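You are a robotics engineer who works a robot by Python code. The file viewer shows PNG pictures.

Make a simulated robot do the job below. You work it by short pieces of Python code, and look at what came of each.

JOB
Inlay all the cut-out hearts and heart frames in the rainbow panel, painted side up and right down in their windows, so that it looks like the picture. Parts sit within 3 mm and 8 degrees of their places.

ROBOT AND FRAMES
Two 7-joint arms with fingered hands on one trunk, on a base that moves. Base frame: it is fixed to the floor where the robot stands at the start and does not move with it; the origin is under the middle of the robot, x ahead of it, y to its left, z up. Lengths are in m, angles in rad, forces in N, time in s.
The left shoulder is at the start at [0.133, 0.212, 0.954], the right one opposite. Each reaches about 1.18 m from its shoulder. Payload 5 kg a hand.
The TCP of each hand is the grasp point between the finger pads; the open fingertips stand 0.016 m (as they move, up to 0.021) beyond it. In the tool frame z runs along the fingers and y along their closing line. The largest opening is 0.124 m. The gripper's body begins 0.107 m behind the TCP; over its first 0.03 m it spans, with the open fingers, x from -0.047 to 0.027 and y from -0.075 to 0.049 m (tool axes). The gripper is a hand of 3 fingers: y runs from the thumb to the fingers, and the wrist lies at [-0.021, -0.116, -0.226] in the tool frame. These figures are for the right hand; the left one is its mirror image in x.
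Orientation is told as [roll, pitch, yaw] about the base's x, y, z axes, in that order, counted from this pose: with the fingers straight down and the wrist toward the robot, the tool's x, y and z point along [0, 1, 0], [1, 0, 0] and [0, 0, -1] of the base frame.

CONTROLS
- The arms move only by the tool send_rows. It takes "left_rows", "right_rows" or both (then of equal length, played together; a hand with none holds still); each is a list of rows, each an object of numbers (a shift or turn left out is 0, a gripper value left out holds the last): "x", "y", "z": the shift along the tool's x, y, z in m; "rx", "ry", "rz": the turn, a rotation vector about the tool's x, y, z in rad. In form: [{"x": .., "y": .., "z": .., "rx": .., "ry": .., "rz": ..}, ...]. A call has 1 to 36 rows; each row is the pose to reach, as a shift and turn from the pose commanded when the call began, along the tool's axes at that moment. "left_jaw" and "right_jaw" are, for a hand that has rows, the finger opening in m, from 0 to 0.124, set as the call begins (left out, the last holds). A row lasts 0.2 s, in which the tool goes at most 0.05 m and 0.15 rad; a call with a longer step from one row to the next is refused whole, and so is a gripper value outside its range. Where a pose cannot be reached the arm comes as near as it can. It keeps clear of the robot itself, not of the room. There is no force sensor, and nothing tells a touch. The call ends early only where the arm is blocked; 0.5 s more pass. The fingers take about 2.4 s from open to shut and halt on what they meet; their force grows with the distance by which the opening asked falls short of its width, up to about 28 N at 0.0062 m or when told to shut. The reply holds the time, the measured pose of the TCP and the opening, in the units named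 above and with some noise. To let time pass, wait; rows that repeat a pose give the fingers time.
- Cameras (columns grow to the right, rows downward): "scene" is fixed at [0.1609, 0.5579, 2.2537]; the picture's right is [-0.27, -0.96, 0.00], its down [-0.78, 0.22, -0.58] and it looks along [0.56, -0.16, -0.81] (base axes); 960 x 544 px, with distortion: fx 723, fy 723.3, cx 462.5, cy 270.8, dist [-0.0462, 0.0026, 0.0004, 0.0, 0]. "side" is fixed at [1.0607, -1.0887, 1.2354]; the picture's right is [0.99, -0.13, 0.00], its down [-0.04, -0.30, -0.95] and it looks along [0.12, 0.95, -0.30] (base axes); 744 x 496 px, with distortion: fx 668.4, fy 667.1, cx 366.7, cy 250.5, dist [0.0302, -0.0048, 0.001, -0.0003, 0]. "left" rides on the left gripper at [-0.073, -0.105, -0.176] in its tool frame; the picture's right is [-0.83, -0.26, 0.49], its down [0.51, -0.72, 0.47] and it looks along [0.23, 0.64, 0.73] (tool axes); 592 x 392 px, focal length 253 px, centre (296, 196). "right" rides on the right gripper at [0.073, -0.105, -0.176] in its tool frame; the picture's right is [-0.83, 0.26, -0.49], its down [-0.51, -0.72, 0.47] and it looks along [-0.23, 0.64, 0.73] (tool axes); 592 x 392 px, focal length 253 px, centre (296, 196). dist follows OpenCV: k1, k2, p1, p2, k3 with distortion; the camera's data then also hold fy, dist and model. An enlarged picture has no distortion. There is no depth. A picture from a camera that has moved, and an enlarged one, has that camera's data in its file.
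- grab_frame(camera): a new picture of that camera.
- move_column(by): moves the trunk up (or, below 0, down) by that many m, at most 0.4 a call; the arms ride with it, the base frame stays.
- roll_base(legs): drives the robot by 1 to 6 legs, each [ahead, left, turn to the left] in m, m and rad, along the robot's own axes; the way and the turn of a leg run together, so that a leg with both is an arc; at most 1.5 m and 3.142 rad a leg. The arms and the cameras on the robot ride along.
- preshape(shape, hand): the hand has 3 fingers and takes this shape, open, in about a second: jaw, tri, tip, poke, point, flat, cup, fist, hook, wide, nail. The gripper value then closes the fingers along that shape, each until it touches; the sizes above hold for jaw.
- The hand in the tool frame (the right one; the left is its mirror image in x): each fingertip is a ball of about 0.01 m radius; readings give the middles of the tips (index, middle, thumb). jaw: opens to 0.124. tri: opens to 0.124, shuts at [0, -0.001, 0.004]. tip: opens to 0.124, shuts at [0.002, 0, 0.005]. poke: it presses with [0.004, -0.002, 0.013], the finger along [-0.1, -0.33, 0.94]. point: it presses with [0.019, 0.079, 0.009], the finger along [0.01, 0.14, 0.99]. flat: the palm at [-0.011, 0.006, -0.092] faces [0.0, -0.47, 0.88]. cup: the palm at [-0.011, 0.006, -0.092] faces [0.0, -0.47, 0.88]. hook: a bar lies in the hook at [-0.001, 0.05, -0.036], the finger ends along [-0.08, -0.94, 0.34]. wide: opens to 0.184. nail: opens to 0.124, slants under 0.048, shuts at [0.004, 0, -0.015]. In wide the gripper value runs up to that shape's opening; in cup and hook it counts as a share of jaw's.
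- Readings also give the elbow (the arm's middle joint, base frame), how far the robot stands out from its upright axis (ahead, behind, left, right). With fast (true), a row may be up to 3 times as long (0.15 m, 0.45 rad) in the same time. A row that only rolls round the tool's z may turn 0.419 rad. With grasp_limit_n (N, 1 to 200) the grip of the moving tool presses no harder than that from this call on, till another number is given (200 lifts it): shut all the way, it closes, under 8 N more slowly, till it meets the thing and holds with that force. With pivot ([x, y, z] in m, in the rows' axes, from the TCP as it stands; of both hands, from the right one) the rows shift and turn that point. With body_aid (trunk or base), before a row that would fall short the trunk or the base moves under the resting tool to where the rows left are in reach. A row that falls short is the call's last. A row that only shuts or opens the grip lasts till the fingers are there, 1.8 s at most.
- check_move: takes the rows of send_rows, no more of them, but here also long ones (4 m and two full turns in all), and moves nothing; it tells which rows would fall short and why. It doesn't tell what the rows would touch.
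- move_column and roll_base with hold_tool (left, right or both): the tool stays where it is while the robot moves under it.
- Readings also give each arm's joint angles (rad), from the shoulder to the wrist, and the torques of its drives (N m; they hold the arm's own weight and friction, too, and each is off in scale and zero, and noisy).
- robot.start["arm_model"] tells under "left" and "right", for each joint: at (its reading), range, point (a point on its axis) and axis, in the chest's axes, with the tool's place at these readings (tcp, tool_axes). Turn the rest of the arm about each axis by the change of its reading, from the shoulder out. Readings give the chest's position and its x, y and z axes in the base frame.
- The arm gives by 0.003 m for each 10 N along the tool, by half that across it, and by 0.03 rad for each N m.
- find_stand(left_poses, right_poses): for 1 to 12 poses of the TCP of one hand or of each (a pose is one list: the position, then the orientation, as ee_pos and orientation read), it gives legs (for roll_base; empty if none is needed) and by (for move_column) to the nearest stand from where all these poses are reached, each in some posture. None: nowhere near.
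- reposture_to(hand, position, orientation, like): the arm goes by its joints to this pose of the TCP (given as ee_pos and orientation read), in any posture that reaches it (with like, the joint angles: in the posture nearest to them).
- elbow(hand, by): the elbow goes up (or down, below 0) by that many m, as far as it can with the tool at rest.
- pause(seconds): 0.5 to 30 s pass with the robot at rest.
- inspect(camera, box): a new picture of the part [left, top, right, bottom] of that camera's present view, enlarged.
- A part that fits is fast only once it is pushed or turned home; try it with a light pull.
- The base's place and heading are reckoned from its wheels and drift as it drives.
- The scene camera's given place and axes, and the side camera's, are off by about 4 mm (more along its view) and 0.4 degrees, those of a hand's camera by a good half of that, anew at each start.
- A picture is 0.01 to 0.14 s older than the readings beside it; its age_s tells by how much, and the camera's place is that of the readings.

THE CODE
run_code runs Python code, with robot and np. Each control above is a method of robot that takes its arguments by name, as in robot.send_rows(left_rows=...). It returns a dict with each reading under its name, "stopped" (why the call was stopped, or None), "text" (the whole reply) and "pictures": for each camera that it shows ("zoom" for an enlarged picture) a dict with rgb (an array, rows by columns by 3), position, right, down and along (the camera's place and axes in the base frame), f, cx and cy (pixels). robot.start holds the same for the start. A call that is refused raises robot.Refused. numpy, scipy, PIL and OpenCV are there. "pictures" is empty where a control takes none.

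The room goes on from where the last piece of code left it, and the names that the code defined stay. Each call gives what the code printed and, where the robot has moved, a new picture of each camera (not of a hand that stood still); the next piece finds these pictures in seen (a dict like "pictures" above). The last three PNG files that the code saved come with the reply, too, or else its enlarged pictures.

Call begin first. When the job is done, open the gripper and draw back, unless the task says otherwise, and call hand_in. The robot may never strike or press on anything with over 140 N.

Request:
begin()

```text
The code runs in /workdir/runs/start0.
time_s: 0.0
left_ee_pos: [0.3542, 0.5301, 1.0743]
left_orientation: [0.0, 0.0, 0.0]
left_grip_width: 0.1237
left_shape: jaw
left_fingertips: [[-0.0092, 0.0717, 0.0038], [0.0156, 0.0713, 0.0052], [-0.0003, -0.0721, 0.0021]]
left_joint angles: [-0.15, 1.335, 2.079, 2.168, 1.887, -2.011, 0.429]
left_joint torques: [2.31, 22.29, 7.88, -6.18, -0.31, 1.12, -0.19]
left_elbow: [0.0585, 0.6866, 0.9168]
right_ee_pos: [0.7278, 0.0752, 1.0324]
right_orientation: [-0.002, -0.001, -0.002]
right_grip_width: 0.1236
right_shape: jaw
right_fingertips: [[0.0088, 0.0706, 0.0044], [-0.0162, 0.0711, 0.0039], [0.0001, -0.0711, 0.0018]]
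right_joint angles: [2.435, 0.3, -1.025, 1.808, 1.122, -2.011, 1.264]
right_joint torques: [57.47, -0.52, 19.06, -0.95, -0.55, 0.41, -0.03]
right_elbow: [0.5957, -0.3264, 1.0281]
trunk travel left (down, up): [-0.15, 0.413]
robot x, y, heading: [-0.0021, 0.0011, 0.005]
stands out: [0.823, 0.306, 0.765, 0.407]
chest position: [0.1196, 0.0007, 0.9669]
chest axes: [[0.734, 0.0, -0.6791], [0.0, 1.0, 0.0], [0.6791, 0.0, 0.734]]
at 0 s; pictures: scene, right, left, side
```

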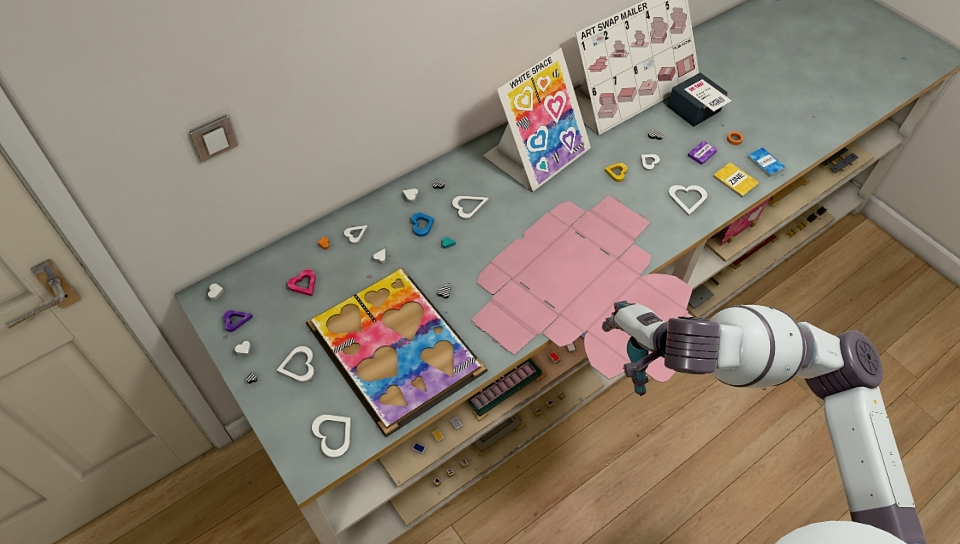

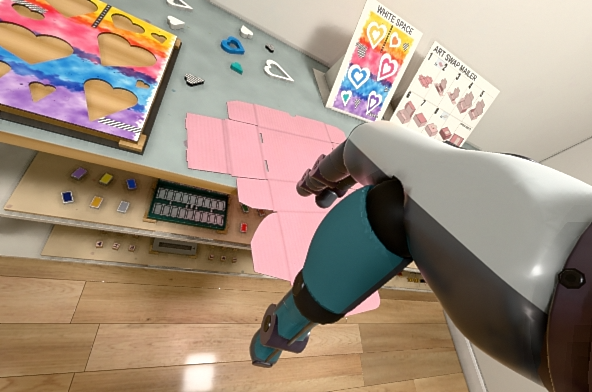

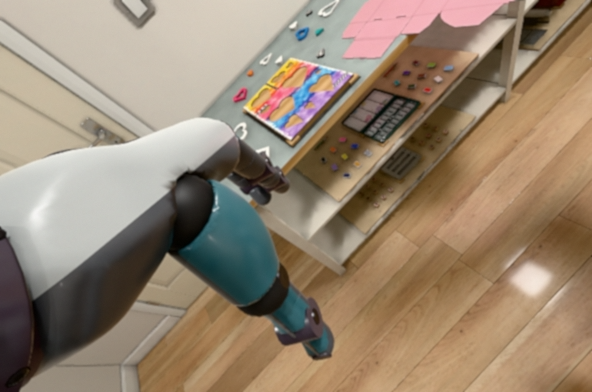

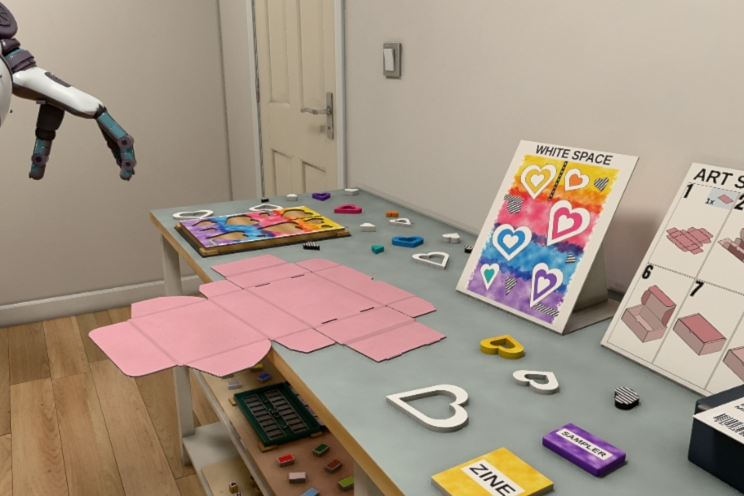

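```python
import cv2, os, json
from PIL import Image
print(robot.start.keys())
print(robot.start['arm_model'])
def save(rgb,name): Image.fromarray(rgb).save(name)
a=robot.inspect(camera='side',box=[440,125,660,345]); print(a['text']); z=a['pictures']['zoom']; print({k:v for k,v in z.items() if k!='rgb'}, z['rgb'].shape)
save(z['rgb'],'card_side.png')
a=robot.inspect(camera='scene',box=[480,40,610,200]); save(a['pictures']['zoom']['rgb'],'card_scene.png')
a=robot.inspect(camera='scene',box=[290,255,500,445]); save(a['pictures']['zoom']['rgb'],'panel_scene.png')
```

```text
dict_keys(['stopped', 'text', 'time_s', 'left_ee_pos', 'left_orientation', 'left_grip_width', 'left_shape', 'left_fingertips', 'left_joint angles', 'left_joint torques', 'left_elbow', 'right_ee_pos', 'right_orientation', 'right_grip_width', 'right_shape', 'right_fingertips', 'right_joint angles', 'right_joint torques', 'right_elbow', 'trunk travel left (down, up)', 'robot x, y, heading', 'stands out', 'chest position', 'chest axes', 'pictures', 'arm_model'])
{'left': {'at': [-0.15097, 1.33465, 2.07869, 2.167, 1.88618, -2.0101, 0.42935], 'range': [[-1.15192, 2.96706], [-0.40143, 2.56563], [-2.56563, 2.56563], [0.03491, 2.51327], [-2.86234, 2.86234], [-2.00713, 2.00713], [-3.00197, 3.00197]], 'point': [[0.02, 0.128, 0.0], [0.02, 0.2117, 0.0], [0.0149, 0.3513, -0.0332], [-0.0095, 0.6842, -0.0779], [-0.0562, 0.664, 0.0587], [-0.138, 0.5508, 0.3246], [-0.0839, 0.5508, 0.3148]], 'axis': [[0.0, -1.0, 0.0], [0.9886, 0.0, -0.1504], [0.0352, -0.9722, 0.2314], [0.9349, 0.1138, 0.3361], [0.2724, 0.3768, -0.8853], [-0.0738, -0.9093, -0.4096], [-0.9841, -0.0001, 0.1775]], 'slides': [False, False, False, False, False, False, False], 'tcp': [0.1002, 0.5295, 0.2377], 'tool_axes': [[-0.0001, 1.0, 0.0], [0.734, 0.0, 0.6791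], [0.6791, 0.0001, -0.734]]}, 'right': {'at': [2.43456, 0.29985, -1.02451, 1.80746, 1.12137, -2.0101, 1.26449], 'range': [[-1.15192, 2.96706], [-0.40143, 2.56563], [-2.56563, 2.56563], [0.03491, 2.51327], [-2.86234, 2.86234], [-2.00713, 2.00713], [-3.00197, 3.00197]], 'point': [[0.02, -0.1279, 0.0], [0.02, -0.2117, 0.0], [0.1091, -0.2541, 0.1042], [0.3086, -0.3237, 0.3665], [0.2761, -0.2052, 0.445], [0.1649, 0.0539, 0.5484], [0.2191, 0.0539, 0.5386]], 'axis': [[0.0, -1.0, 0.0], [0.7603, 0.0, -0.6496], [0.6206, -0.2954, 0.7263], [-0.7493, -0.4963, 0.4384], [-0.37, 0.8629, 0.3443], [0.1692, -0.3018, 0.9382], [0.9841, 0.0, -0.1775]], 'slides': [False, False, False, False, False, False, False], 'tcp': [0.4031, 0.0752, 0.4615], 'tool_axes': [[0.0, 1.0, 0.0003], [0.734, -0.0002, 0.6791], [0.6791, 0.0002, -0.734]]}}
2.27 times; it has an f, cx and cy of its own
{'position': array([ 1.0607, -1.0887,  1.2354]), 'right': array([ 0.9917, -0.1282,  0.    ]), 'down': array([-0.0383, -0.2966, -0.9542]), 'along': array([ 0.1223,  0.9463, -0.2991]), 'f': 1518.8, 'cx': -42.8, 'cy': 285.3, 'age_s': 0.027} (500, 744, 3)
at 0 s; pictures: card_side.png, card_scene.png, panel_scene.png
```

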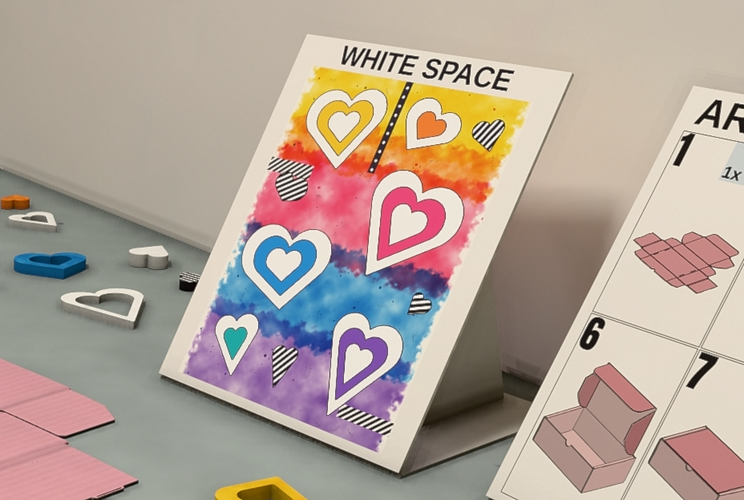

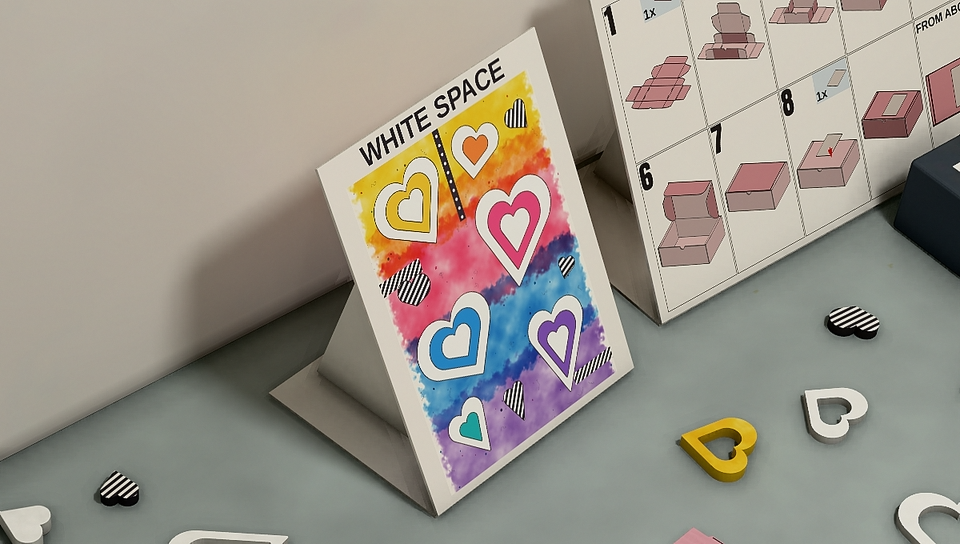

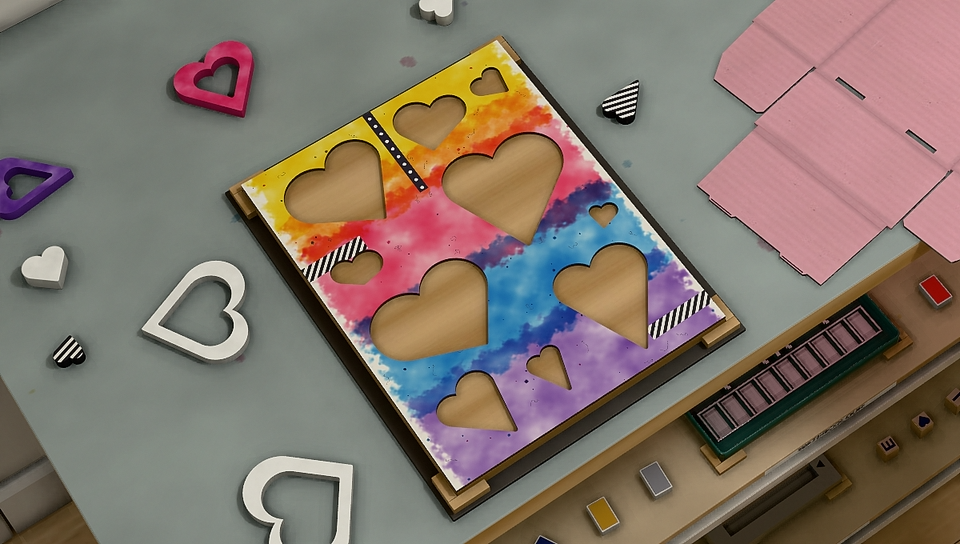

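```python
Z={}
for n,b in dict(A=[190,260,370,470],B=[280,165,500,310],C=[590,110,760,225]).items():
    a=robot.inspect(camera='scene',box=b); Z[n]=a['pictures']['zoom']; save(Z[n]['rgb'],f'z{n}.png'); print({k:v for k,v in Z[n].items() if k!='rgb'})
print({k:v for k,v in robot.start['pictures']['scene'].items() if k!='rgb'})
```

```text
{'position': array([0.1609, 0.5579, 2.2537]), 'right': array([-0.2656, -0.9641,  0.    ]), 'down': array([-0.7822,  0.2155, -0.5846]), 'along': array([ 0.5636, -0.1553, -0.8113]), 'f': 1855.8, 'cx': 952.0, 'cy': 27.9, 'age_s': 0.042}
{'position': array([0.1609, 0.5579, 2.2537]), 'right': array([-0.2656, -0.9641,  0.    ]), 'down': array([-0.7822,  0.2155, -0.5846]), 'along': array([ 0.5636, -0.1553, -0.8113]), 'f': 2704.2, 'cx': 752.4, 'cy': 397.0, 'age_s': 0.042}
{'position': array([0.1609, 0.5579, 2.2537]), 'right': array([-0.2656, -0.9641,  0.    ]), 'down': array([-0.7822,  0.2155, -0.5846]), 'along': array([ 0.5636, -0.1553, -0.8113]), 'f': 3373.8, 'cx': -519.5, 'cy': 758.0, 'age_s': 0.042}
{'position': array([0.1609, 0.5579, 2.2537]), 'right': array([-0.2656, -0.9641,  0.    ]), 'down': array([-0.7822,  0.2155, -0.5846]), 'along': array([ 0.5636, -0.1553, -0.8113]), 'f': 723.0, 'cx': 462.5, 'cy': 270.8, 'fy': 723.3, 'dist': array([-0.0462,  0.0026,  0.0004,  0.    ,  0.    ]), 'model': 'radial', 'age_s': 0.042}
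at 0 s; pictures: zA.png, zB.png, zC.png
```

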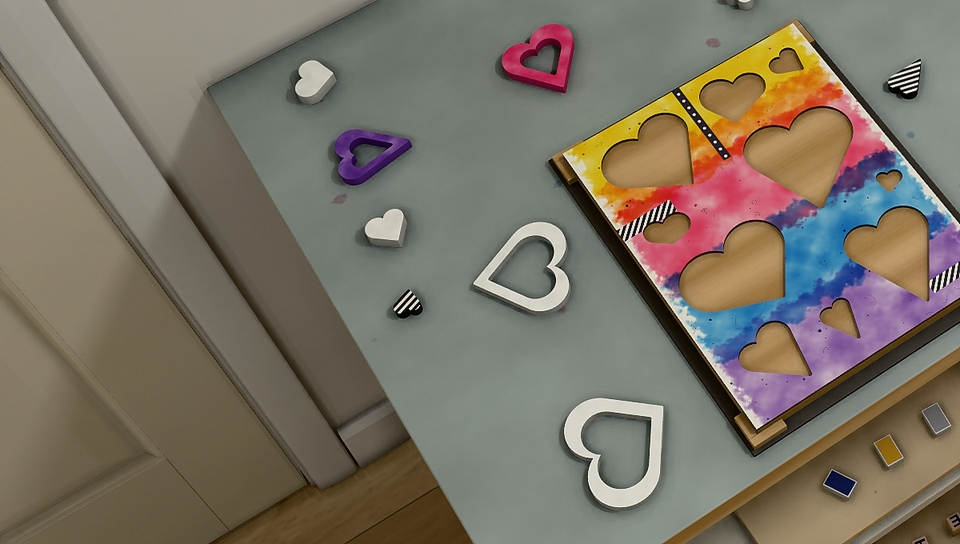

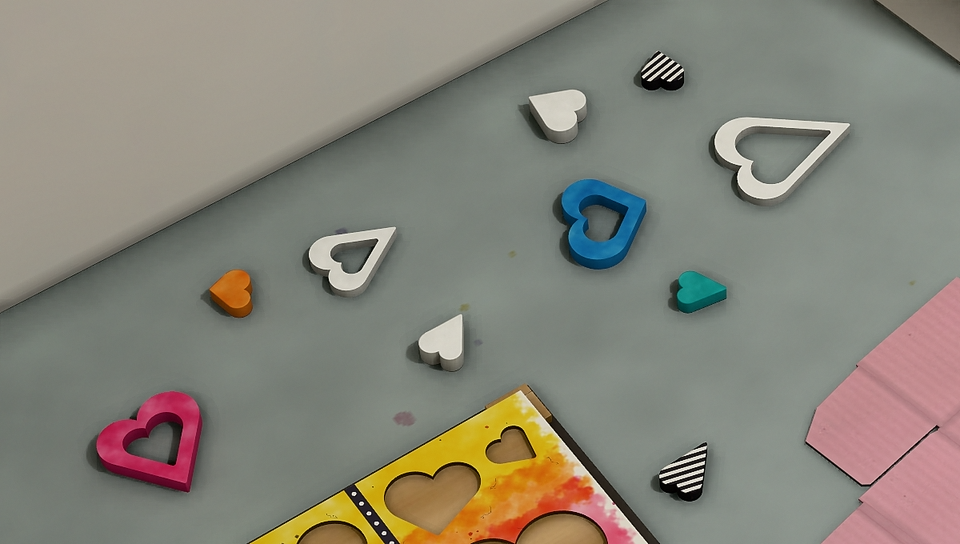

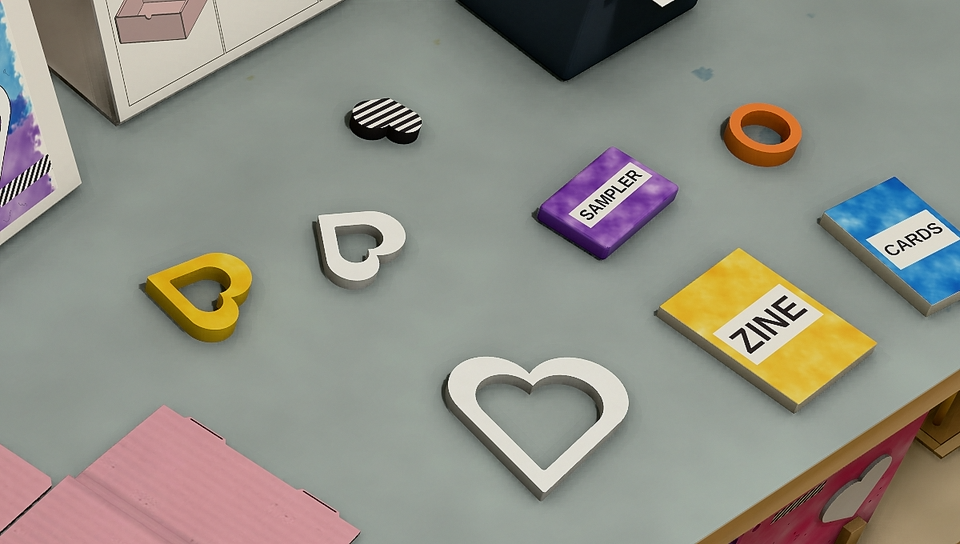

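```python
def ray(P,uv):
    uv=np.atleast_2d(np.array(uv,float))
    if 'dist' in P and P['dist'] is not None:
        K=np.array([[P['f'],0,P['cx']],[0,P.get('fy',P['f']),P['cy']],[0,0,1]])
        n=cv2.undistortPoints(uv[:,None,:],K,np.array(P['dist'],float))[:,0]
    else:
        n=np.c_[(uv[:,0]-P['cx'])/P['f'],(uv[:,1]-P['cy'])/P['f']]
    d=n[:,:1]*P['right']+n[:,1:]*P['down']+P['along']
    return d/np.linalg.norm(d,axis=1,keepdims=True)
def onz(P,uv,z):
    d=ray(P,uv); t=(z-P['position'][2])/d[:,2]
    return P['position']+d*t[:,None]
def proj(P,X):
    X=np.atleast_2d(X)-P['position']
    zz=X@P['along']; x=X@P['right']/zz; y=X@P['down']/zz
    if 'dist' in P and P['dist'] is not None:
        k1,k2,p1,p2,k3=P['dist']; r2=x*x+y*y; s=1+k1*r2+k2*r2**2+k3*r2**3
        x,y=x*s+2*p1*x*y+p2*(r2+2*x*x), y*s+p1*(r2+2*y*y)+2*p2*x*y
    return np.c_[P['f']*x+P['cx'],P.get('fy',P['f'])*y+P['cy']]
def tri(obs):
    A=np.zeros((3,3));b=np.zeros(3)
    for P,uv in obs:
        d=ray(P,uv)[0];M=np.eye(3)-np.outer(d,d);A+=M;b+=M@P['position']
    X=np.linalg.solve(A,b)
    return X,[np.linalg.norm(np.cross(X-P['position'],ray(P,uv)[0])) for P,uv in obs]
S0=robot.start['pictures']
np.set_printoptions(precision=4,suppress=True,linewidth=150)
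for n,a,b in [('card BL',(532,192),(456,290)),('card BR',(590,149),(561,334)),('big frame tip',(689,213),(386,397)),('box corner',(515,353),(211,267)),('table corner',(175,293),(359,187)),('table corner near',(300,507),(149,210)),('teal',(447,241),(378,247))]:
    print(n,tri([(S0['scene'],a),(S0['side'],b)]))
print(tri([(S0['scene'],(447,241)),(S0['right'],(237,66))]))
print(tri([(S0['scene'],(532,192)),(S0['right'],(326,107))]))
```

```text
card BL (array([1.3715, 0.03  , 0.7999]), [np.float64(0.0012952502371074025), np.float64(0.0012952502371074114)])
card BR (array([ 1.4829, -0.1805,  0.8005]), [np.float64(0.0007315673654649022), np.float64(0.0007315673654652421)])
big frame tip (array([ 1.1847, -0.3434,  0.806 ]), [np.float64(0.003629454814516522), np.float64(0.00362945481451685)])
box corner (array([0.914 , 0.2248, 0.7987]), [np.float64(0.0015069497734652155), np.float64(0.0015069497734652951)])
table corner (array([1.3013, 0.9768, 0.7932]), [np.float64(0.0023257985471434478), np.float64(0.0023257985471432357)])
table corner near (array([0.6971, 0.7535, 0.7925]), [np.float64(0.0024492709869838947), np.float64(0.0024492709869838292)])
teal (array([1.2654, 0.2941, 0.8062]), [np.float64(0.0012953513443277765), np.float64(0.0012953513443276954)])
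(array([1.2658, 0.2968, 0.803 ]), [np.float64(0.004221533155549864), np.float64(0.004221533155549737)])
(array([1.3795, 0.0267, 0.7925]), [np.float64(0.0003395244289094841), np.float64(0.0003395244289094784)])
at 0 s; pictures: none, as the robot has not moved
```

```python
print(tri([(S0['scene'],(300,507)),(S0['side'],(149,210))]))
ZT=0.795
c1=onz(S0['scene'],[(300,507),(925,92),(175,293),(780,0)],ZT); print(c1)
e=c1[1]-c1[0]; print('edge angle',np.arctan2(e[1],e[0])+np.pi/2)
def ortho(P,org,ang,W,H,res,z,interp=cv2.INTER_LINEAR):
    # image up = direction ang, image right = ang-90deg ; org = centre
    up=np.array([np.cos(ang),np.sin(ang)]); rt=np.array([np.sin(ang),-np.cos(ang)])
    u,v=np.meshgrid(np.arange(W),np.arange(H))
    xy=np.array(org)[:2]+((u-W/2)*res)[...,None]*rt+((H/2-v)*res)[...,None]*up
    X=np.concatenate([xy,np.full(u.shape+(1,),z)],-1).reshape(-1,3)
    p=proj(P,X).astype(np.float32).reshape(H,W,2)
    im=cv2.remap(P['rgb'],p[...,0],p[...,1],interp)
    h,w=P['rgb'].shape[:2]
    m=(p[...,0]>=1)&(p[...,0]<w-2)&(p[...,1]>=1)&(p[...,1]<h-2)
    return im,m
ang=np.arctan2(e[1],e[0])+np.pi/2
im,m=ortho(S0['scene'],(1.15,0.15),ang,1600,900,0.001,0.803)
save(im,'ortho.png')
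```

```text
(array([0.6971, 0.7535, 0.7925]), [np.float64(0.0024492709869838947), np.float64(0.0024492709869838292)])
[[ 0.6937  0.7524  0.795 ]
 [ 1.4533 -1.2906  0.795 ]
 [ 1.2969  0.9758  0.795 ]
 [ 2.001  -1.0958  0.795 ]]
edge angle 0.3559927339238045
at 0 s; pictures: ortho.png
```

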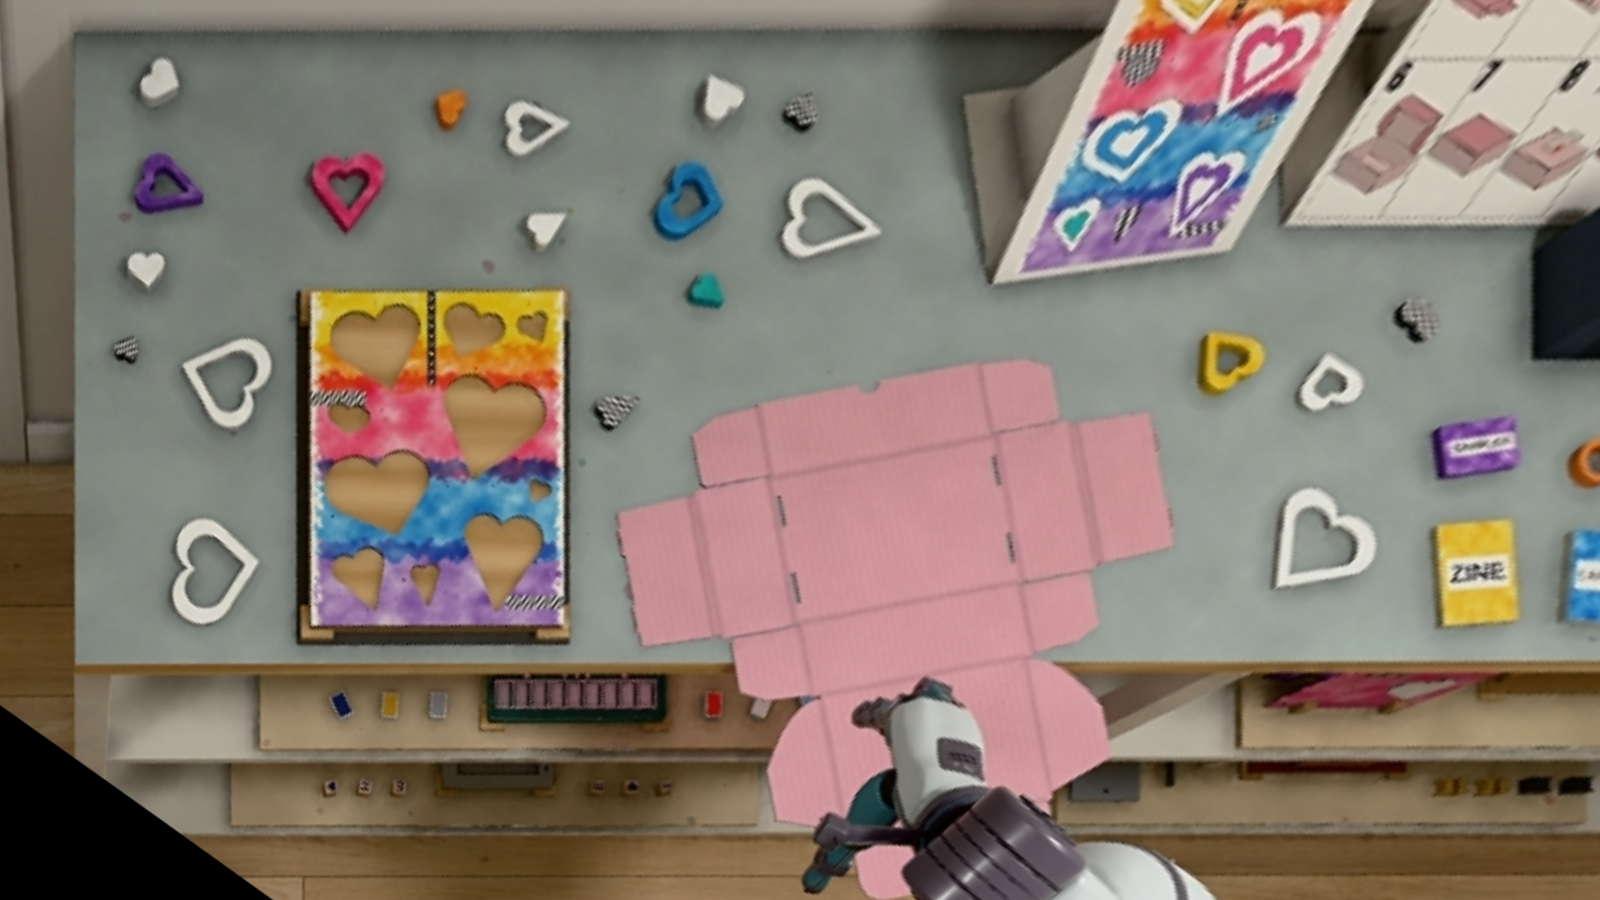

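```python
import time
ANG=0.356; O=np.array([0.6937,0.7524]); EA=np.array([np.cos(ANG),np.sin(ANG)]); EB=np.array([np.sin(ANG),-np.cos(ANG)])
def px2w(u,v): return np.array([1.15,0.15])+(u-800)*0.001*EB+(450-v)*0.001*EA
def zoom_at(cam,P,X,k=6):
    h,w=P['rgb'].shape[:2]
    c=proj(P,X)[0]; bw,bh=w/k,h/k
    l=min(max(c[0]-bw/2,0),w-bw); t=min(max(c[1]-bh/2,0),h-bh)
    return robot.inspect(camera=cam,box=[int(l),int(t),int(l+bw),int(t+bh)])['pictures']['zoom']
parts0=dict(wh1=(158,80),purple=(165,187),wh2=(146,269),st1=(126,349),Fa=(230,380),Fb=(210,570),pink=(347,190),orange=(450,106),Fteal=(532,127),wh3=(546,228),st2=(615,410),wh4=(721,97),blue=(688,200),teal=(706,290),st3=(802,110),Fc=(825,220),yellow=(1229,360),Forange=(1331,382),st4=(1418,318),Fd=(1320,540))
ZP={}
tiles=[]
for n,(u,v) in parts0.items():
    X=np.r_[px2w(u,v),0.805]
    ZP[n]=zoom_at('scene',S0['scene'],X)
    im,_=ortho(ZP[n],X,ANG,320,320,0.0004,0.805)
    im=im.copy(); cv2.putText(im,n,(3,18),0,0.6,(255,255,0),2); tiles.append(im)
save(np.vstack([np.hstack(tiles[i*5:i*5+5]) for i in range(4)]),'parts.png')
a=zoom_at('side',S0['side'],np.r_[px2w(1280,400),0.80],4); save(a['rgb'],'s1.png')
a=zoom_at('side',S0['side'],np.r_[px2w(560,350),0.80],4); save(a['rgb'],'s2.png')
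```

```text
at 0 s; pictures: parts.png, s1.png, s2.png
```

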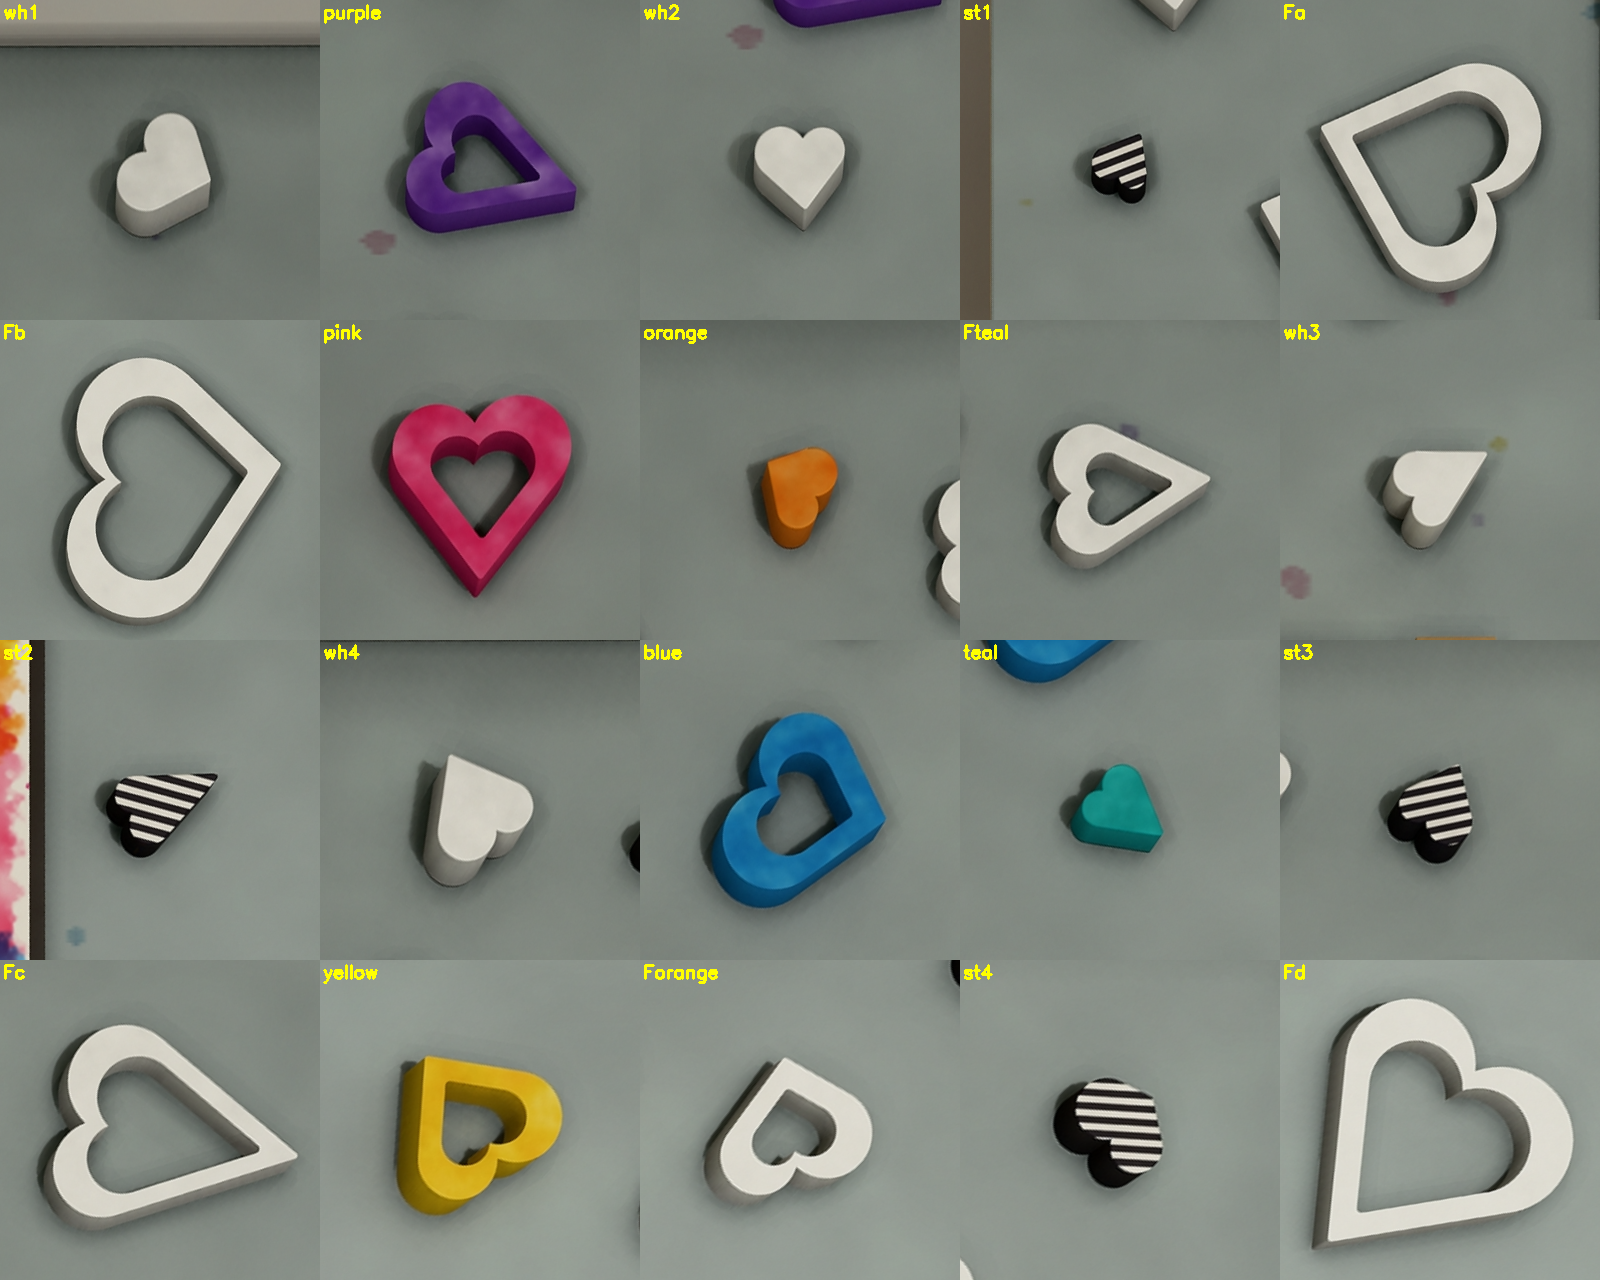

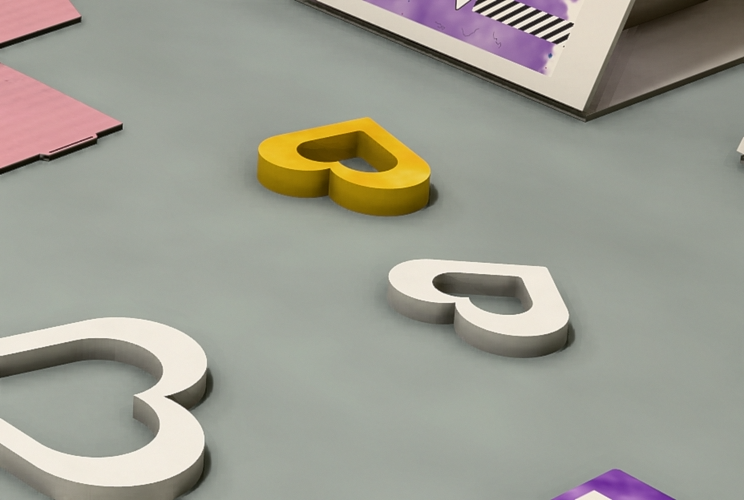

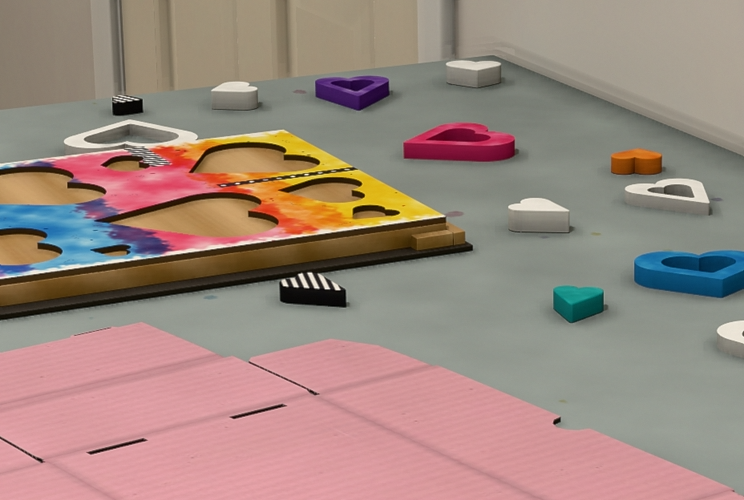

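```python
r=robot.move_column(by=0.35); print(r['text'])
```

```text
time_s: 4.9
left_ee_pos: [0.3554, 0.5291, 1.4227]
left_orientation: [0.001, 0.004, 0.0]
left_grip_width: 0.1237
left_shape: jaw
left_fingertips: [[-0.0092, 0.0717, 0.0038], [0.0156, 0.0713, 0.0052], [-0.0003, -0.0721, 0.0021]]
left_joint angles: [0.127, 1.421, 1.311, 2.115, 1.724, -2.0, 0.443]
left_joint torques: [9.11, 36.0, 9.56, -4.48, -0.27, 1.06, -0.2]
left_elbow: [0.0515, 0.6899, 1.2732]
right_ee_pos: [0.7288, 0.0738, 1.3801]
right_orientation: [0.0, 0.001, -0.002]
right_grip_width: 0.1235
right_shape: jaw
right_fingertips: [[0.0088, 0.0706, 0.0044], [-0.0162, 0.0711, 0.0039], [0.0001, -0.0711, 0.0018]]
right_joint angles: [1.916, 0.208, -0.904, 1.614, 0.892, -2.005, 1.03]
right_joint torques: [63.43, -0.31, 18.26, 0.11, -0.44, 0.75, -0.07]
right_elbow: [0.5232, -0.2826, 1.33]
trunk travel left (down, up): [-0.5, 0.063]
robot x, y, heading: [-0.002, 0.0011, 0.005]
stands out: [0.824, 0.26, 0.767, 0.37]
chest position: [0.0321, 0.0, 1.3175]
chest axes: [[0.9406, -0.0001, -0.3395], [0.0001, 1.0, 0.0], [0.3395, -0.0001, 0.9406]]
at 5 s; pictures: scene, right, left, side
```

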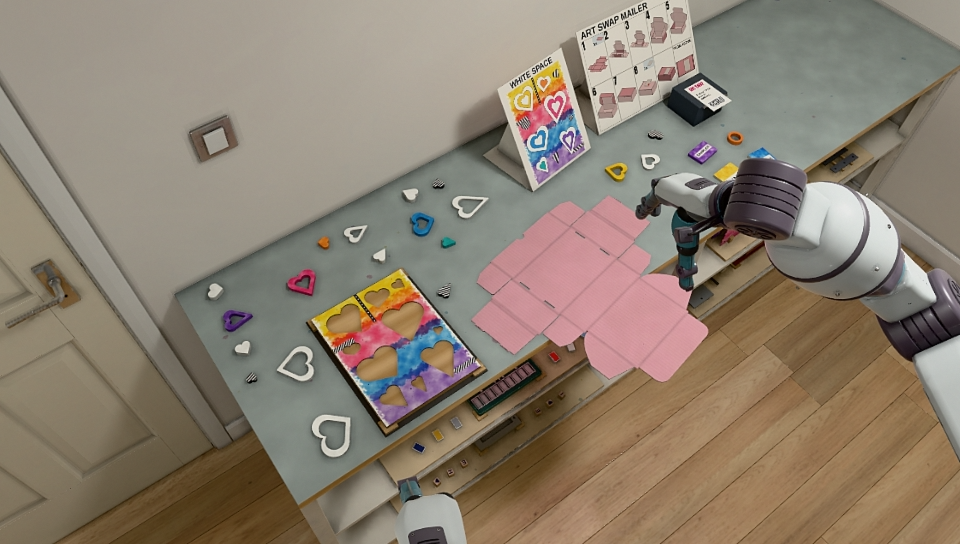

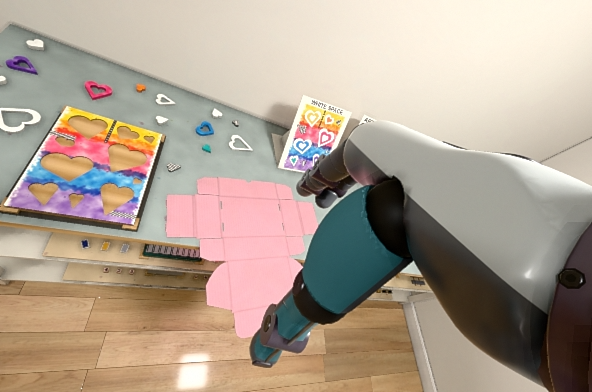

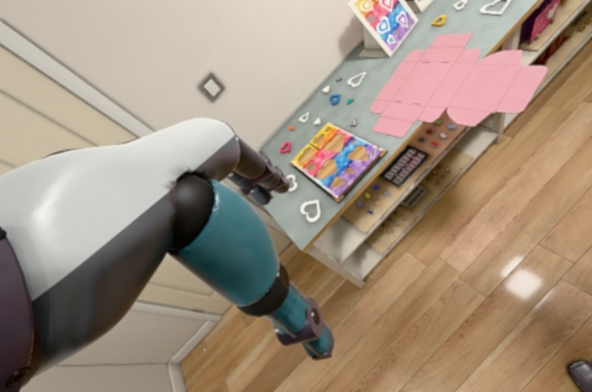

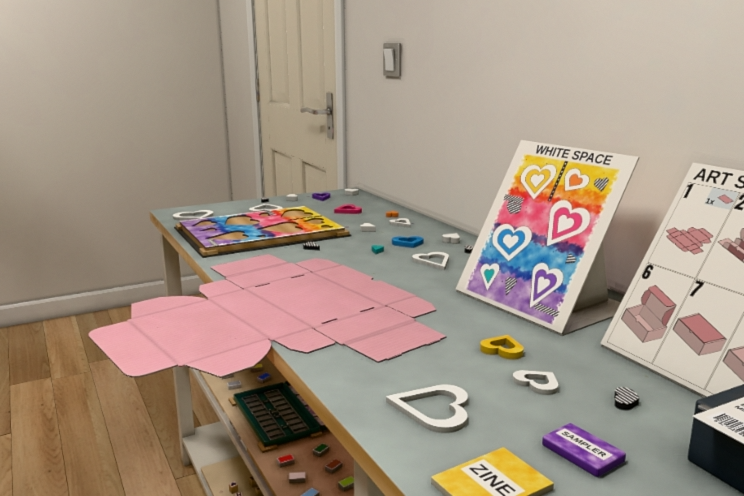

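```python
from scipy.optimize import least_squares
from scipy.ndimage import map_coordinates, gaussian_filter
# heart: p=[tx,ty, c1x,c1y,r1, c2x,c2y,r2]; world xy (z up), CCW order: tip -> lobe1 -> notch -> lobe2 -> tip
def rot2(a): return np.array([[np.cos(a),-np.sin(a)],[np.sin(a),np.cos(a)]])
def hgeom(p):
    t=p[:2];c1=p[2:4];r1=p[4];c2=p[5:7];r2=p[7]
    d=t-c1;L=np.linalg.norm(d);a1=np.arctan2(d[1],d[0])+np.arccos(min(r1/L,1))
    d=t-c2;L=np.linalg.norm(d);b2=np.arctan2(d[1],d[0])-np.arccos(min(r2/L,1))
    D=np.linalg.norm(c2-c1);e=(c2-c1)/D;x=(D*D+r1*r1-r2*r2)/(2*D);h=np.sqrt(max(r1*r1-x*x,0))
    n=np.array([-e[1],e[0]]); 
    if n@(c1-t)<0:n=-n
    N=c1+x*e+h*n
    b1=np.arctan2(*(N-c1)[::-1]);a2=np.arctan2(*(N-c2)[::-1])
    b1=a1+(b1-a1)%(2*np.pi); b2=a2+(b2-a2)%(2*np.pi)
    return t,c1,r1,a1,b1,c2,r2,a2,b2,N
def hpts(p,n=20,m=30,trim=0.0):
    t,c1,r1,a1,b1,c2,r2,a2,b2,N=hgeom(np.asarray(p,float))
    U=lambda a:np.c_[np.cos(a),np.sin(a)]
    s=np.linspace(trim,1,n,endpoint=False)[:,None]
    T1=c1+r1*U(a1)[0];T2=c2+r2*U(b2)[0]
    A=np.linspace(a1,b1-trim*(b1-a1)*.6,m);B=np.linspace(a2+trim*(b2-a2)*.6,b2,m)
    P=np.vstack([t+(T1-t)*s,c1+r1*U(A),c2+r2*U(B),(t+(T2-t)*s)[::-1]])
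    Nn=np.vstack([np.repeat(U(a1),n,0),U(A),U(B),np.repeat(U(b2),n,0)])
    return P,Nn
def hcentroid(p):
    P,_=hpts(p,20,80);x,y=P.T;x2,y2=np.roll(x,-1),np.roll(y,-1);c=x*y2-x2*y;A=c.sum()/2
    return np.array([((x+x2)*c).sum(),((y+y2)*c).sum()])/(6*A),A
def hpose(p):
    # centroid and direction tip->notch
    c,_=hcentroid(p);g=hgeom(np.asarray(p));d=g[-1]-g[0]
    return np.r_[c,np.arctan2(d[1],d[0])]
def hxf(p,pose,inv=False):
    p=np.array(p,float);q=p.copy();R=rot2(pose[2])
    for i in (0,2,5):
        q[i:i+2]=R.T@(p[i:i+2]-pose[:2]) if inv else R@p[i:i+2]+pose[:2]
    return q
def edges(P,pts,nrm,z,rng,sig=1.0,minc=6,step=None):
    if '_f' not in P: P['_f']=np.stack([gaussian_filter(P['rgb'][...,c].astype(float),0.8) for c in range(3)],-1)
    s=np.linspace(-rng,rng,41)
    X=pts[:,None,:]+s[None,:,None]*nrm[:,None,:]
    zz=np.broadcast_to(np.reshape(z,(-1,1)),X.shape[:2])
    uv=proj(P,np.concatenate([X,zz[...,None]],-1).reshape(-1,3))
    h,w=P['rgb'].shape[:2]
    ok=((uv[:,0]>1)&(uv[:,0]<w-2)&(uv[:,1]>1)&(uv[:,1]<h-2)).reshape(len(pts),-1).all(1)
    I=np.stack([map_coordinates(P['_f'][...,c],[uv[:,1],uv[:,0]],order=1,mode='nearest') for c in range(3)],-1).reshape(len(pts),len(s),3)
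    uv=uv.reshape(len(pts),len(s),2); pp=np.linalg.norm(uv[:,-1]-uv[:,0],axis=1)/(len(s)-1)
    G=np.linalg.norm(np.gradient(I,axis=1),axis=2)/pp[:,None]
    Gw=G*np.exp(-0.5*(s/(rng*0.8))**2)
    k=Gw[:,1:-1].argmax(1)+1; i=np.arange(len(pts))
    # centroid refine
    off=np.zeros(len(pts))
    for j in i:
        kk=k[j]
        while 0<kk<len(s)-1 and max(G[j,kk-1],G[j,kk+1])>G[j,kk]: kk+=1 if G[j,kk+1]>G[j,kk-1] else -1
        if kk in(0,len(s)-1): ok[j]=False; continue
        lo=hi=kk
        while lo>0 and G[j,lo-1]>0.6*G[j,kk] and G[j,lo-1]<=G[j,lo]*1.05: lo-=1
        while hi<len(s)-1 and G[j,hi+1]>0.6*G[j,kk] and G[j,hi+1]<=G[j,hi]*1.05: hi+=1
        ww=G[j,lo:hi+1]-0.55*G[j,kk]; off[j]=(ww*s[lo:hi+1]).sum()/ww.sum(); k[j]=kk
    ok&=G[i,k]>minc/3
    return pts+off[:,None]*nrm,ok,G[i,k]
def hdist(p,Q):
    P,Nn=hpts(p,40,90)
    d=((Q[:,None]-P[None])**2).sum(-1).argmin(1)
    return ((Q-P[d])*Nn[d]).sum(1)
def fit_free(P,p,z,rngs=(0.0025,0.0018,0.0012,0.001)):
    p=np.array(p,float)
    for rng in rngs:
        pts,nr=hpts(p,20,30,0.1);Q,ok,g=edges(P,pts,nr,z,rng)
        f=lambda q:((Q-hpts(q,20,30,0.1)[0])*hpts(q,20,30,0.1)[1]).sum(1)[ok]*1000
        p=least_squares(f,p,loss='cauchy',f_scale=0.25,x_scale=0.001).x
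    r=f(p); return p,np.median(abs(r)),(abs(r)<0.3).sum()/len(pts)
def mk(tip,l1,l2,conv,res):
    t=conv(*tip);a=conv(*l1[:2]);b=conv(*l2[:2]);ra,rb=l1[2]*res,l2[2]*res
    if np.cross(np.r_[a-t,0],np.r_[b-t,0])[2]<0:a,b,ra,rb=b,a,rb,ra
    return np.r_[t,a,ra,b,rb]
ini=dict(wh1=[((210,179),(170,139,26),(147,181,30))],
purple=[((576,188),(464,117,35),(441,180,35)),((541,179),(473,136,21),(463,173,21))],
wh2=[((804,209),(779,150,24),(820,151,24))],
st1=[((1141,134),(1106,164,15),(1131,175,15))],
Fa=[((1320,128),(1477,127,64),(1438,223,58)),((1353,139),(1460,139,48),(1438,203,43))],
Fb=[((281,464),(143,424,66),(140,545,73)),((249,471),(149,443,47),(147,528,52))],
pink=[((476,579),(437,449,45),(521,446,50)),((482,540),(459,463,28),(505,461,30))],
orange=[((768,461),(814,471,23),(797,507,21))],
Fteal=[((1211,478),(1089,459,35),(1088,522,32)),((1172,484),(1106,473,21),(1106,506,19))],
wh3=[((1487,452),(1416,474,23),(1432,505,21))],
st2=[((218,775),(133,794,19),(148,825,18))],
wh4=[((450,754),(463,836,25),(506,806,27))],
blue=[((886,818),(804,757,44),(773,839,50)),((851,820),(806,779,26),(787,826,29))],
teal=[((1162,834),(1122,782,18),(1099,808,17))],
st3=[((1460,764),(1416,803,19),(1451,826,21))],
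Fc=[((298,1155),(124,1079,54),(104,1168,50)),((260,1151),(137,1094,38),(122,1158,36))],
yellow=[((426,1056),(522,1116,40),(454,1157,42)),((443,1081),(502,1115,25),(464,1142,23))],
Forange=[((784,1057),(832,1132,40),(757,1158,37)),((787,1090),(813,1132,22),(773,1146,20))],
st4=[((1158,1097),(1105,1109,30),(1137,1148,26))],
Fd=[((1328,1243),(1410,1063,65),(1502,1138,72)),((1358,1212),(1416,1088,47),(1478,1140,52))])
H0={};tiles=[]
def o2px(Pw,org,res,W,H):
    d=Pw-np.array(org)[:2]; return np.c_[W/2+d@EB/res,H/2-d@EA/res]
for i,(n,(u,v)) in enumerate(parts0.items()):
    X=px2w(u,v); ox,oy=(i%5)*320+160,(i//5)*320+160
    conv=lambda a,b:X+(a-ox)*0.0004*EB+(oy-b)*0.0004*EA
    im,_=ortho(ZP[n],X,ANG,320,320,0.0004,0.805); im=im.copy();H0[n]=[]
    for g in ini[n]:
        p,md,fr=fit_free(ZP[n],mk(*g,conv,0.0004),0.805); H0[n].append(p)
        q=hxf(p,hpose(p),True)
        print(n,(q*1000).round(1),'pose',hpose(p).round(3),round(md,2),round(fr,2))
        cv2.polylines(im,[(o2px(hpts(p)[0],X,0.0004,320,320)*16).astype(np.int32)],True,(0,255,0),1,cv2.LINE_AA,4)
    tiles.append(im)
save(np.vstack([np.hstack(tiles[i*5:i*5+5]) for i in range(4)]),'parts.png')
# panel
ZPan=zoom_at('scene',S0['scene'],np.r_[px2w(438,458),0.815],3.1)
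im,_=ortho(ZPan,px2w(438,458),ANG,800,1000,0.0004,0.815); save(im,'panel.png')
```

```text
wh1 [-19.9  -2.1   1.6 -10.3  10.8   3.7   8.7  11.9] pose [1.272 0.879 1.503] 0.03 1.0
purple [-42.5   1.7   9.3 -11.4  16.   11.9  13.6  13.6] pose [1.177 0.838 1.637] 0.02 1.0
purple [-25.3   0.9   5.4  -6.5   9.7   6.8   7.7   8.4] pose [1.176 0.836 1.632] 0.02 1.0
wh2 [-20.1  -1.5   3.7  -9.1   9.1   3.3   7.5  10.5] pose [1.092 0.826 0.394] 0.02 1.0
code7:9: RuntimeWarning: invalid value encountered in arccos
  d=t-c2;L=np.linalg.norm(d);b2=np.arctan2(d[1],d[0])-np.arccos(min(r2/L,1))
st1 [-12.3  -1.    6.1  -6.5   4.1   0.8   5.4   5.5] pose [1.009 0.815 2.795] 0.06 0.86
Fa [-50.1  -3.6   9.2 -22.6  22.6   8.4  18.8  26. ] pose [ 1.015  0.708 -1.593] 0.02 1.0
Fa [-35.8  -2.6   6.5 -15.9  16.3   5.9  13.1  18.7] pose [ 1.015  0.71  -1.593] 0.02 1.0
Fb [-49.7  -5.2   4.  -25.7  26.7   9.3  21.9  29.5] pose [0.829 0.661 2.014] 0.02 1.0
Fb [-35.5  -3.7   2.8 -17.9  19.2   6.4  15.3  21.1] pose [0.829 0.66  2.011] 0.02 1.0
pink [-44.3   2.6   8.9 -15.2  20.5   8.7  17.7  18.2] pose [1.24  0.666 0.391] 0.02 1.0
pink [-26.2   1.5   5.1  -8.7  12.2   5.   10.   11. ] pose [1.238 0.665 0.391] 0.02 1.0
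orange [-16.5  -0.7   4.3  -8.4   8.3   0.8   6.7   9.8] pose [ 1.349  0.597 -1.849] 0.03 1.0
Fteal [-39.9   0.9   8.3 -11.   15.   11.4  12.6  13.2] pose [1.356 0.515 2.034] 0.02 1.0
Fteal [-22.5   0.4   4.6  -6.    8.6   6.2   6.9   7.6] pose [1.357 0.513 2.031] 0.02 1.0
wh3 [-24.3   1.    5.3  -6.5   9.1   6.9   7.8   7.7] pose [1.269 0.467 2.472] 0.02 1.0
st2 [-24.7  -2.5  10.9  -8.    5.5   3.9   4.8   9.5] pose [1.122 0.337 2.24 ] 0.28 0.47
wh4 [-25.3   1.5   5.1  -8.8  11.7   5.   10.2  10.4] pose [ 1.45   0.346 -2.231] 0.02 0.99
blue [-34.9  -3.6   2.8 -18.   18.7   6.5  15.4  20.7] pose [1.344 0.342 1.653] 0.02 1.0
blue [-20.7  -2.1   1.6 -10.3  11.3   3.7   8.9  12.3] pose [1.343 0.341 1.652] 0.02 1.0
teal [-21.6   0.4   4.6  -6.1   8.    6.1   6.9   7.2] pose [1.266 0.293 1.289] 0.04 1.0
code7:8: RuntimeWarning: invalid value encountered in arccos
  d=t-c1;L=np.linalg.norm(d);a1=np.arctan2(d[1],d[0])+np.arccos(min(r1/L,1))
st3 [-18.7  -2.    3.6  -8.4   7.3   3.8   6.4   9.1] pose [1.467 0.266 2.977] 0.13 0.74
Fc [-60.8   2.4  13.3 -16.3  22.8  17.2  19.5  19.4] pose [1.37  0.209 1.772] 0.03 1.0
Fc [-43.5   1.7   9.4 -11.4  16.5  12.1  13.6  14.1] pose [1.37  0.207 1.77 ] 0.03 1.0
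yellow [-35.2  -2.6   6.5 -15.9  15.9   5.9  13.2  18.2] pose [ 1.383 -0.221 -2.172] 0.03 1.0
yellow [-20.9  -1.5   3.7  -9.1   9.6   3.4   7.5  11. ] pose [ 1.383 -0.22  -2.172] 0.03 1.0
Forange [-30.6  -1.1   7.8 -15.5  15.5   1.5  12.4  18.2] pose [ 1.394 -0.324 -2.675] 0.03 1.0
Forange [-17.2  -0.6   4.2  -8.4   8.8   0.9   6.7  10.3] pose [ 1.394 -0.323 -2.666] 0.03 1.0
st4 [-15.5   1.3   1.5  -8.8  11.5   1.5  10.2  10.5] pose [ 1.488 -0.385  2.644] 0.14 0.63
Fd [-63.4   3.7  12.8 -21.8  29.2  12.4  25.2  26. ] pose [ 1.244 -0.369 -0.358] 0.02 1.0
Fd [-45.2   2.7   8.9 -15.2  20.9   8.8  17.6  18.7] pose [ 1.242 -0.368 -0.356] 0.03 1.0
at 5 s; pictures: parts.png, panel.png
```

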